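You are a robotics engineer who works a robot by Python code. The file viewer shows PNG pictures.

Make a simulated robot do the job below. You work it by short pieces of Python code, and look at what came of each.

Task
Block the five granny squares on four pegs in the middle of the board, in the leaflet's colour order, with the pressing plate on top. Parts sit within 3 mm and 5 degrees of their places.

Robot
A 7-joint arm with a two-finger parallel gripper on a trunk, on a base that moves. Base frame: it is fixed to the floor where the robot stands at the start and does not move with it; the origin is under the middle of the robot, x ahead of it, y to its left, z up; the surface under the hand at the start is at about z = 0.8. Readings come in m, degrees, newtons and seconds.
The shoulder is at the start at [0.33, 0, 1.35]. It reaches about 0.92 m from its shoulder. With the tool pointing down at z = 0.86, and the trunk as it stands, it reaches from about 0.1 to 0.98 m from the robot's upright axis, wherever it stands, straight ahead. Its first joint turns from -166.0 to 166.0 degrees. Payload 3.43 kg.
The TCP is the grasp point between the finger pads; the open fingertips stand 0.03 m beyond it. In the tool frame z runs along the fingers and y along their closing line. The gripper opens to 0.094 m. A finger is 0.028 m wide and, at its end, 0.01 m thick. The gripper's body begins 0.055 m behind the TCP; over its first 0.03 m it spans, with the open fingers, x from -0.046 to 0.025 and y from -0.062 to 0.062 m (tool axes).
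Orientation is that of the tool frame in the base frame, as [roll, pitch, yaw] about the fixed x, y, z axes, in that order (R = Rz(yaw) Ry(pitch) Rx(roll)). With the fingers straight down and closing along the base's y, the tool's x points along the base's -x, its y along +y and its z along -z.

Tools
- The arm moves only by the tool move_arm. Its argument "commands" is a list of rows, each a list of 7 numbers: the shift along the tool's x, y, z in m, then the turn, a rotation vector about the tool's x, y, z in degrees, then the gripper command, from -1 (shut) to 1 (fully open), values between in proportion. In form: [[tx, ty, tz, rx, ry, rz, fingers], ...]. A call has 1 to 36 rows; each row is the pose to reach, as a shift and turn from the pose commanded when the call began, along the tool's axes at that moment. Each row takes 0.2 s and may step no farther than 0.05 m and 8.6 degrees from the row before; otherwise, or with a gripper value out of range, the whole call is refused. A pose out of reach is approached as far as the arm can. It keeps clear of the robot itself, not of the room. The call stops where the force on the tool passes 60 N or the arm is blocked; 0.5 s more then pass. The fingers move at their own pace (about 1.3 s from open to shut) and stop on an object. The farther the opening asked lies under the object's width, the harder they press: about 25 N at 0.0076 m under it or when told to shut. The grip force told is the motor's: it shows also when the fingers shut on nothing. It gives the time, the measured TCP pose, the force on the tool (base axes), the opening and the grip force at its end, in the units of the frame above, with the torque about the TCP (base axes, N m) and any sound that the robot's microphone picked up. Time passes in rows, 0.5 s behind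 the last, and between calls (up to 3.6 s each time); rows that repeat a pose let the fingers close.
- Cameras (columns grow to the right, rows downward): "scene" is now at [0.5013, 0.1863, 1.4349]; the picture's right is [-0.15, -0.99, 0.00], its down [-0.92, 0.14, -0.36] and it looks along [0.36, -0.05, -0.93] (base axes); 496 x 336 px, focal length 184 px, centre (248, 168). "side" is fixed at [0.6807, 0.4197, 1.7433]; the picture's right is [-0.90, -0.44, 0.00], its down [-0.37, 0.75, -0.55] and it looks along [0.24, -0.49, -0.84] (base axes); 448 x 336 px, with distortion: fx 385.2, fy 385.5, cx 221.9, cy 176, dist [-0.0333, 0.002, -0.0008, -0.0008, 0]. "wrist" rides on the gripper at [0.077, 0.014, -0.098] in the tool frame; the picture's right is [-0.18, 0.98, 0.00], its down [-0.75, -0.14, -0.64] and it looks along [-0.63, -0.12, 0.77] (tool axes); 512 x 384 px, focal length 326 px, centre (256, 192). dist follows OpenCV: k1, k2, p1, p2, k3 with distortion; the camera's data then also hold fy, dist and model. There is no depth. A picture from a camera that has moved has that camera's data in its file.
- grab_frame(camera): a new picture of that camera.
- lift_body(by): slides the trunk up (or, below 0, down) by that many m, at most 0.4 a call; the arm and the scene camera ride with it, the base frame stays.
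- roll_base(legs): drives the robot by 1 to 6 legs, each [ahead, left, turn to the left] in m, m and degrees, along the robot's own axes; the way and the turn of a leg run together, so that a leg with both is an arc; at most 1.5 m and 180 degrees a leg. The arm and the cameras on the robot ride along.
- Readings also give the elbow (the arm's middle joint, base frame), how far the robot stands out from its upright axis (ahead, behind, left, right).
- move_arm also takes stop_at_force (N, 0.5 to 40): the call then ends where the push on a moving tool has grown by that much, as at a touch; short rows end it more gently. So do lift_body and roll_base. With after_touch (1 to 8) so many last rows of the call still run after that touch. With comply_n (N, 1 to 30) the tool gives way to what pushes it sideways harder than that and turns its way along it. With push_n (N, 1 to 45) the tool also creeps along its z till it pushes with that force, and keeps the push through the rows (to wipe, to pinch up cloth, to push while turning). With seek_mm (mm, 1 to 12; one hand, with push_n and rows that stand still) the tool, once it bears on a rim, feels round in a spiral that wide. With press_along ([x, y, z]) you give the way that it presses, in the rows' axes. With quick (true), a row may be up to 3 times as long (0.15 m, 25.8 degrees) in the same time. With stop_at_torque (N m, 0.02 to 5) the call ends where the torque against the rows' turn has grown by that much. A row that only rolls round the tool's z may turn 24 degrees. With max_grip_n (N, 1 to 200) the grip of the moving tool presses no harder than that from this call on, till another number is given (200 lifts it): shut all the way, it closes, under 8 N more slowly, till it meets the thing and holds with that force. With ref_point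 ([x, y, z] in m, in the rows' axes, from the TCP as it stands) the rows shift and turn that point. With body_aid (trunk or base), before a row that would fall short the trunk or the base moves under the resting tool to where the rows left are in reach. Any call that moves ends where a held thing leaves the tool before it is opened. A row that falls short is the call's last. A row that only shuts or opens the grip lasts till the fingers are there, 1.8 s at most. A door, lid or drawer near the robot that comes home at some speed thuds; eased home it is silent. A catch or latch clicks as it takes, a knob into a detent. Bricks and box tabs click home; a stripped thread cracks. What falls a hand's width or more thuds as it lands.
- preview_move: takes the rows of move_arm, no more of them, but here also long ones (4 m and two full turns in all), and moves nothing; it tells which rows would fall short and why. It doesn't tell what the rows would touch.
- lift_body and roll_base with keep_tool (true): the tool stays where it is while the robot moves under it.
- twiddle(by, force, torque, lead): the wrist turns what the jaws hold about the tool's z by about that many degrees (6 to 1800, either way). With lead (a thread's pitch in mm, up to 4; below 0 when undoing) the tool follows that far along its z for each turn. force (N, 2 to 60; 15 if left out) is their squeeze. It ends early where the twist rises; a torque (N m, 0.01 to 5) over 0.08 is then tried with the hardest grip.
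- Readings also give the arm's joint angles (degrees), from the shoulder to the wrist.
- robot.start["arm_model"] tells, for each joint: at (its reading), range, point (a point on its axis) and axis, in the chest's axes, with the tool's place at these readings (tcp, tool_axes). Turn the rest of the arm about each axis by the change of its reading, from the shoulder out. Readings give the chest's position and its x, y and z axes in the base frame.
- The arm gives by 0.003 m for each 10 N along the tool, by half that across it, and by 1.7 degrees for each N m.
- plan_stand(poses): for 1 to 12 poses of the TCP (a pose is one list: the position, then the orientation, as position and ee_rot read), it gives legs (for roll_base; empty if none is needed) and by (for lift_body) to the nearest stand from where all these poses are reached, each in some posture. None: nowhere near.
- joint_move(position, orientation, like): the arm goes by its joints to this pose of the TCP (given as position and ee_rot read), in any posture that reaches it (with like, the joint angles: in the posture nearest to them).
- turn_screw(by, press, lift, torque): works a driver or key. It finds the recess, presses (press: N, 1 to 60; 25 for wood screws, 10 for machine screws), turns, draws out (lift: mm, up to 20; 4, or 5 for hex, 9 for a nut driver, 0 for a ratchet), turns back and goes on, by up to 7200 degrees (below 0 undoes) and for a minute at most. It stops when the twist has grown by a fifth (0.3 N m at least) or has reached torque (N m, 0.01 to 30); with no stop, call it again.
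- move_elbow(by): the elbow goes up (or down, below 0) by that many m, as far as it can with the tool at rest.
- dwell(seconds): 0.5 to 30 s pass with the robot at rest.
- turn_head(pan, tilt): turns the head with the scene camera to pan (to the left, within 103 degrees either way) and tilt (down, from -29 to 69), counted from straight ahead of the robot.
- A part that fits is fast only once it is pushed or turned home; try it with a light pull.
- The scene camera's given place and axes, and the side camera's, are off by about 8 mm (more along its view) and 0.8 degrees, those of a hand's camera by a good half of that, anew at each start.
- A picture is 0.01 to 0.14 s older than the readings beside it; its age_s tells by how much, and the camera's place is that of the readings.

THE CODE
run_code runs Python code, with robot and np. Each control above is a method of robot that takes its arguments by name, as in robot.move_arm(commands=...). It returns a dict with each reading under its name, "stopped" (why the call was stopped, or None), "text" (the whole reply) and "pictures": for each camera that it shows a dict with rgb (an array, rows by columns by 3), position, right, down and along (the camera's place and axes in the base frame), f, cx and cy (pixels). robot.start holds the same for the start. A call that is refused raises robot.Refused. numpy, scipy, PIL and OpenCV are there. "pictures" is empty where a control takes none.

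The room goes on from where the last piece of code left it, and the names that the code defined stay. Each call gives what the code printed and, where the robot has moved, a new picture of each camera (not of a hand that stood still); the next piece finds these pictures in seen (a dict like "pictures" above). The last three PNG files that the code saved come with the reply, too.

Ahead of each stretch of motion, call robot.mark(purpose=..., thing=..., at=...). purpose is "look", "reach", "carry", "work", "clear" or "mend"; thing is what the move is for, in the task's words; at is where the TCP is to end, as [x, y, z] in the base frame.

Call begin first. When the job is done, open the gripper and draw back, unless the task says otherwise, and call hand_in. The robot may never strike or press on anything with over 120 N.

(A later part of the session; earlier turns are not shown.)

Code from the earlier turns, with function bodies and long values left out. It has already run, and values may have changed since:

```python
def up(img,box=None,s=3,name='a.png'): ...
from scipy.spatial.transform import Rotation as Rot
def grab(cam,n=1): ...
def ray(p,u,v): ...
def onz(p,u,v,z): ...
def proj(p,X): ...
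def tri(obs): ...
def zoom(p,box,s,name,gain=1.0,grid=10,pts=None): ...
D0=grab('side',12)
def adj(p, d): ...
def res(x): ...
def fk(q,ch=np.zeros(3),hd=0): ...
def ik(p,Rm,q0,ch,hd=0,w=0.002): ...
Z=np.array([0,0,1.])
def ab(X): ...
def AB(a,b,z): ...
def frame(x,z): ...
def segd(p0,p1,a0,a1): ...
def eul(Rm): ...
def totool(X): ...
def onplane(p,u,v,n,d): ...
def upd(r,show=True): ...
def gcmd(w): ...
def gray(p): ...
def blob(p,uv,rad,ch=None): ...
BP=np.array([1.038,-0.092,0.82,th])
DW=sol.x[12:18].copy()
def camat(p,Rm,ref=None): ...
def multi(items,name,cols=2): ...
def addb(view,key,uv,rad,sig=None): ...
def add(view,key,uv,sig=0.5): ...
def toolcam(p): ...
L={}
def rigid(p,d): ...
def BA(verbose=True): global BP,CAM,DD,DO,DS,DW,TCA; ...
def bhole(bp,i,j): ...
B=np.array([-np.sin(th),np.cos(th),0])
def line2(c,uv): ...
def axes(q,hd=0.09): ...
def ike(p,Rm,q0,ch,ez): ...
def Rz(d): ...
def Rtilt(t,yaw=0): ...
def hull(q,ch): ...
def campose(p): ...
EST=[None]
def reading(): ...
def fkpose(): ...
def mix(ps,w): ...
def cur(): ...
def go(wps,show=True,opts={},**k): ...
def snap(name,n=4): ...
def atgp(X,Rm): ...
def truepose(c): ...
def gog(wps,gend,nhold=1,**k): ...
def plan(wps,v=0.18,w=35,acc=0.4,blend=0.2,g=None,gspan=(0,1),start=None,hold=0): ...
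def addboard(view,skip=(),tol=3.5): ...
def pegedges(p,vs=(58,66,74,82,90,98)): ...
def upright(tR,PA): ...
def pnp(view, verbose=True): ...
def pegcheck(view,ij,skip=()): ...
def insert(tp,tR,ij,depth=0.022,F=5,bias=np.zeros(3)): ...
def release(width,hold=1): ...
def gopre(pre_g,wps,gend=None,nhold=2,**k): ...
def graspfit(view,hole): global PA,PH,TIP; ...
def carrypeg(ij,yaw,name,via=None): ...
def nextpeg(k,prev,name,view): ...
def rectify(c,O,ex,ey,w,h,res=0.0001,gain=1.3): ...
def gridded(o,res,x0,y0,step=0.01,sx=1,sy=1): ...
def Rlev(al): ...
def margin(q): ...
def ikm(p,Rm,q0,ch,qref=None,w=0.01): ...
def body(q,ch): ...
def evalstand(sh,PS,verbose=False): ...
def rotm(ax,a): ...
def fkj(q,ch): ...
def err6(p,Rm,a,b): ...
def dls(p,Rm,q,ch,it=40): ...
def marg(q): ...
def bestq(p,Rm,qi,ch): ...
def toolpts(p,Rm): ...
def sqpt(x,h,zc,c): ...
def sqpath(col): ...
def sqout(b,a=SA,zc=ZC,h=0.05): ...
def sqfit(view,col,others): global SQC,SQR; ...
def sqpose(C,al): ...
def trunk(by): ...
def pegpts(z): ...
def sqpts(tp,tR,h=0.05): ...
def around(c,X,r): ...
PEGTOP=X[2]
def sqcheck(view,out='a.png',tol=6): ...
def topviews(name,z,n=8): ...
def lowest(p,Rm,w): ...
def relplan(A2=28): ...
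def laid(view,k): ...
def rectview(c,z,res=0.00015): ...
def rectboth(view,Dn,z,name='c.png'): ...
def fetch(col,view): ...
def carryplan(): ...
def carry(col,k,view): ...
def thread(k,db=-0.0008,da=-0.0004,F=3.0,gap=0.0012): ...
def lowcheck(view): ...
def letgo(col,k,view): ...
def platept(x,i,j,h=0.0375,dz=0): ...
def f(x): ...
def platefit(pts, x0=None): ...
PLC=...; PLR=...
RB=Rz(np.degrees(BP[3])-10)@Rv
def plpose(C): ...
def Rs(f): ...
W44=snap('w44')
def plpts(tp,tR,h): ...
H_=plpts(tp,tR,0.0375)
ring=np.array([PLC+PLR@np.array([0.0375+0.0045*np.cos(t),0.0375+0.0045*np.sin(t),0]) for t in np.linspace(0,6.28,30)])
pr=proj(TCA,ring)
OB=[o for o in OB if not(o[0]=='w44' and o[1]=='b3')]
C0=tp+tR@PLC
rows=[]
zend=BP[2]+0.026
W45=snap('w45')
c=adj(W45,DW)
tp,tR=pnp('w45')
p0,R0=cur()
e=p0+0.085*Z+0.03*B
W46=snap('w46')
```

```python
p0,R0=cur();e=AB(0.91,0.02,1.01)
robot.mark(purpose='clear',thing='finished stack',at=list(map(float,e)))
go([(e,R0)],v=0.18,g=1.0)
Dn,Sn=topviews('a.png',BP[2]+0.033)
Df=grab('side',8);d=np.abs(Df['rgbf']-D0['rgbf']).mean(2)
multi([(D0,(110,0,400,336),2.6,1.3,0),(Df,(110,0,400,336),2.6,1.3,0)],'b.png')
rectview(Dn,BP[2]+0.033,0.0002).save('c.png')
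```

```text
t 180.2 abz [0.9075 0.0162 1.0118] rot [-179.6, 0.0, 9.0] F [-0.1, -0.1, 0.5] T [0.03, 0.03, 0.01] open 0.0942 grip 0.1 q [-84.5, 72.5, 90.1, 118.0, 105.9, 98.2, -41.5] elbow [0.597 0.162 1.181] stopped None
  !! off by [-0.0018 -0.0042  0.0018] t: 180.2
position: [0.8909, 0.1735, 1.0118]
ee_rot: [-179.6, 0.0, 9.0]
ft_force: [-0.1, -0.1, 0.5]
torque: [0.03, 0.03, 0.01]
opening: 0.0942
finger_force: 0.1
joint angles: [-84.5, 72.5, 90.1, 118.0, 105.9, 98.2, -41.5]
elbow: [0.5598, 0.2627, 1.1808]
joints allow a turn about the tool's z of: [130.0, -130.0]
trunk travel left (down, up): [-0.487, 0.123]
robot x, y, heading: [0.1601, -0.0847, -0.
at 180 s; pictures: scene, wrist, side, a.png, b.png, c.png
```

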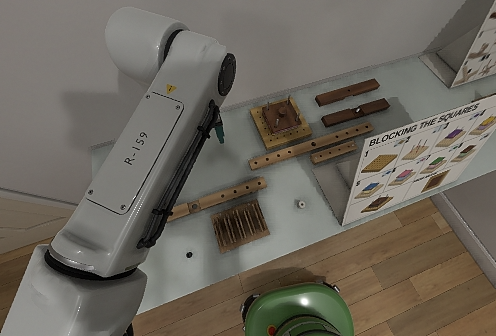

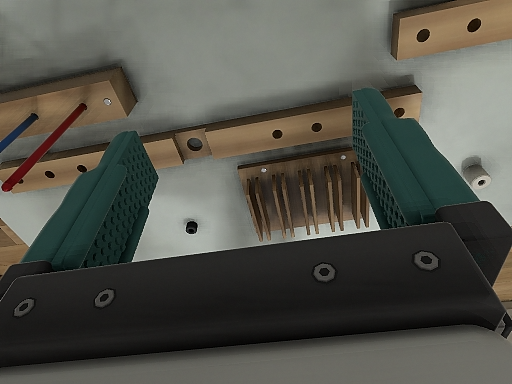

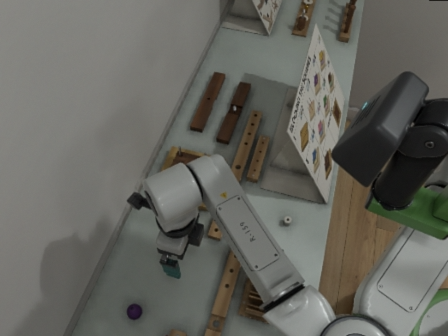

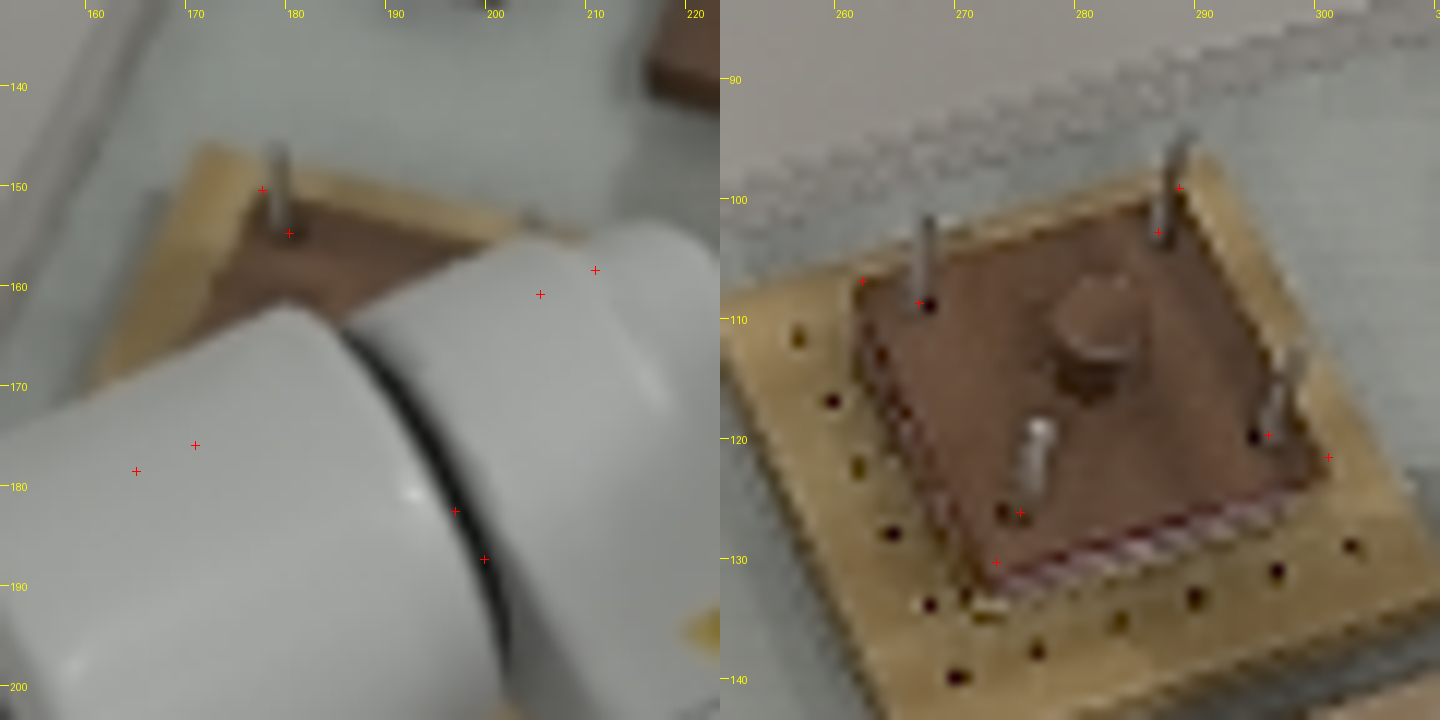

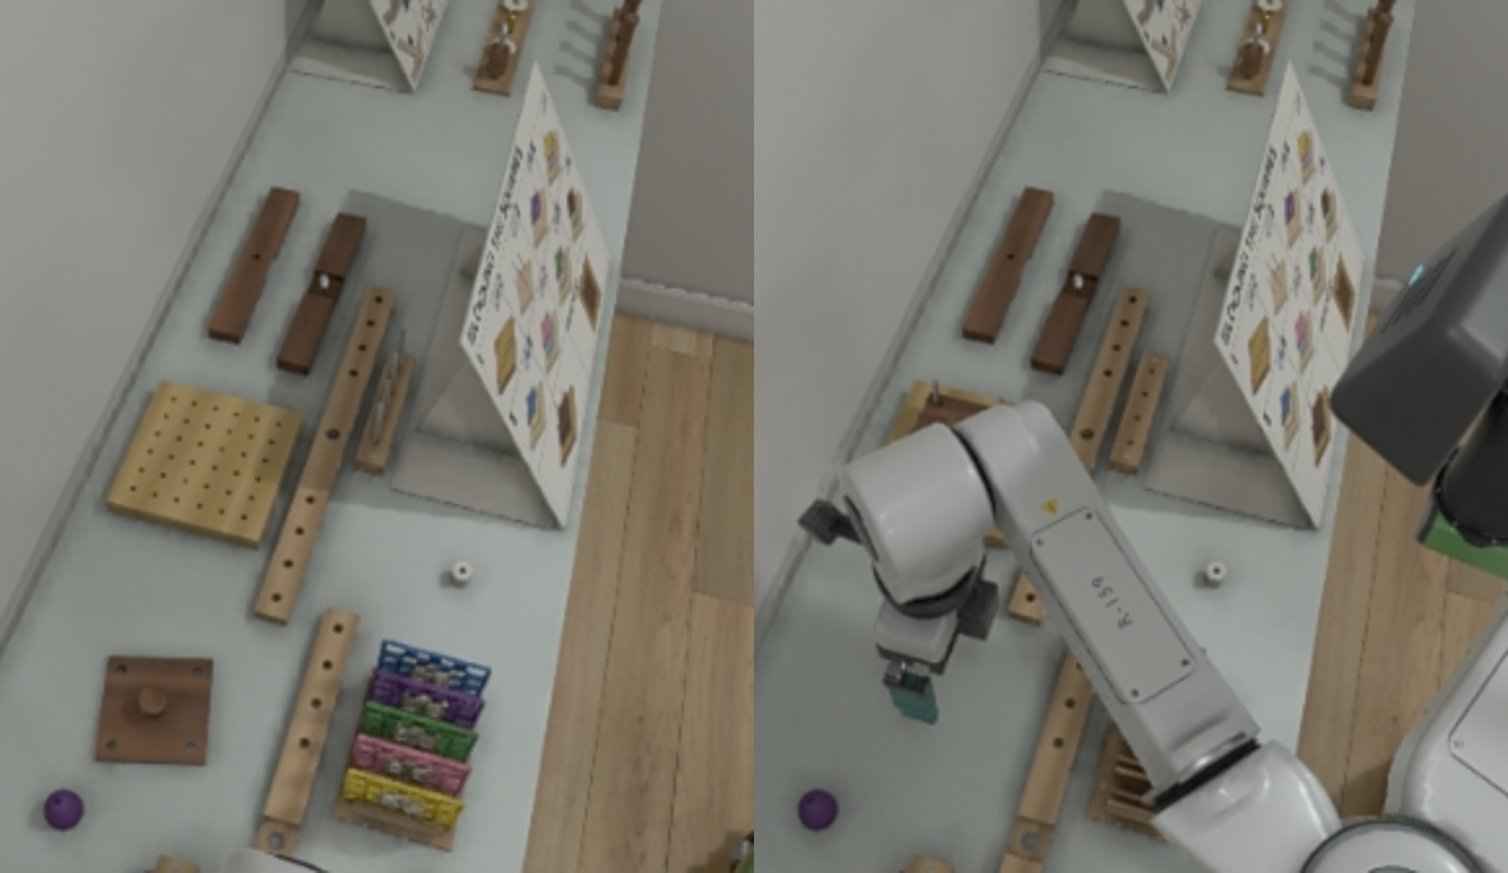

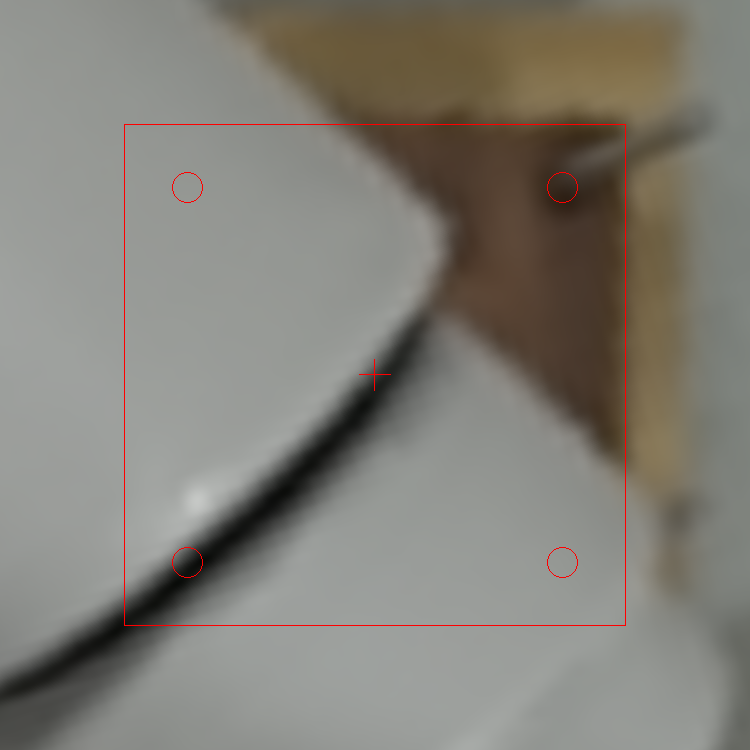

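Request:
hand_in()

```text
Handed in.
```

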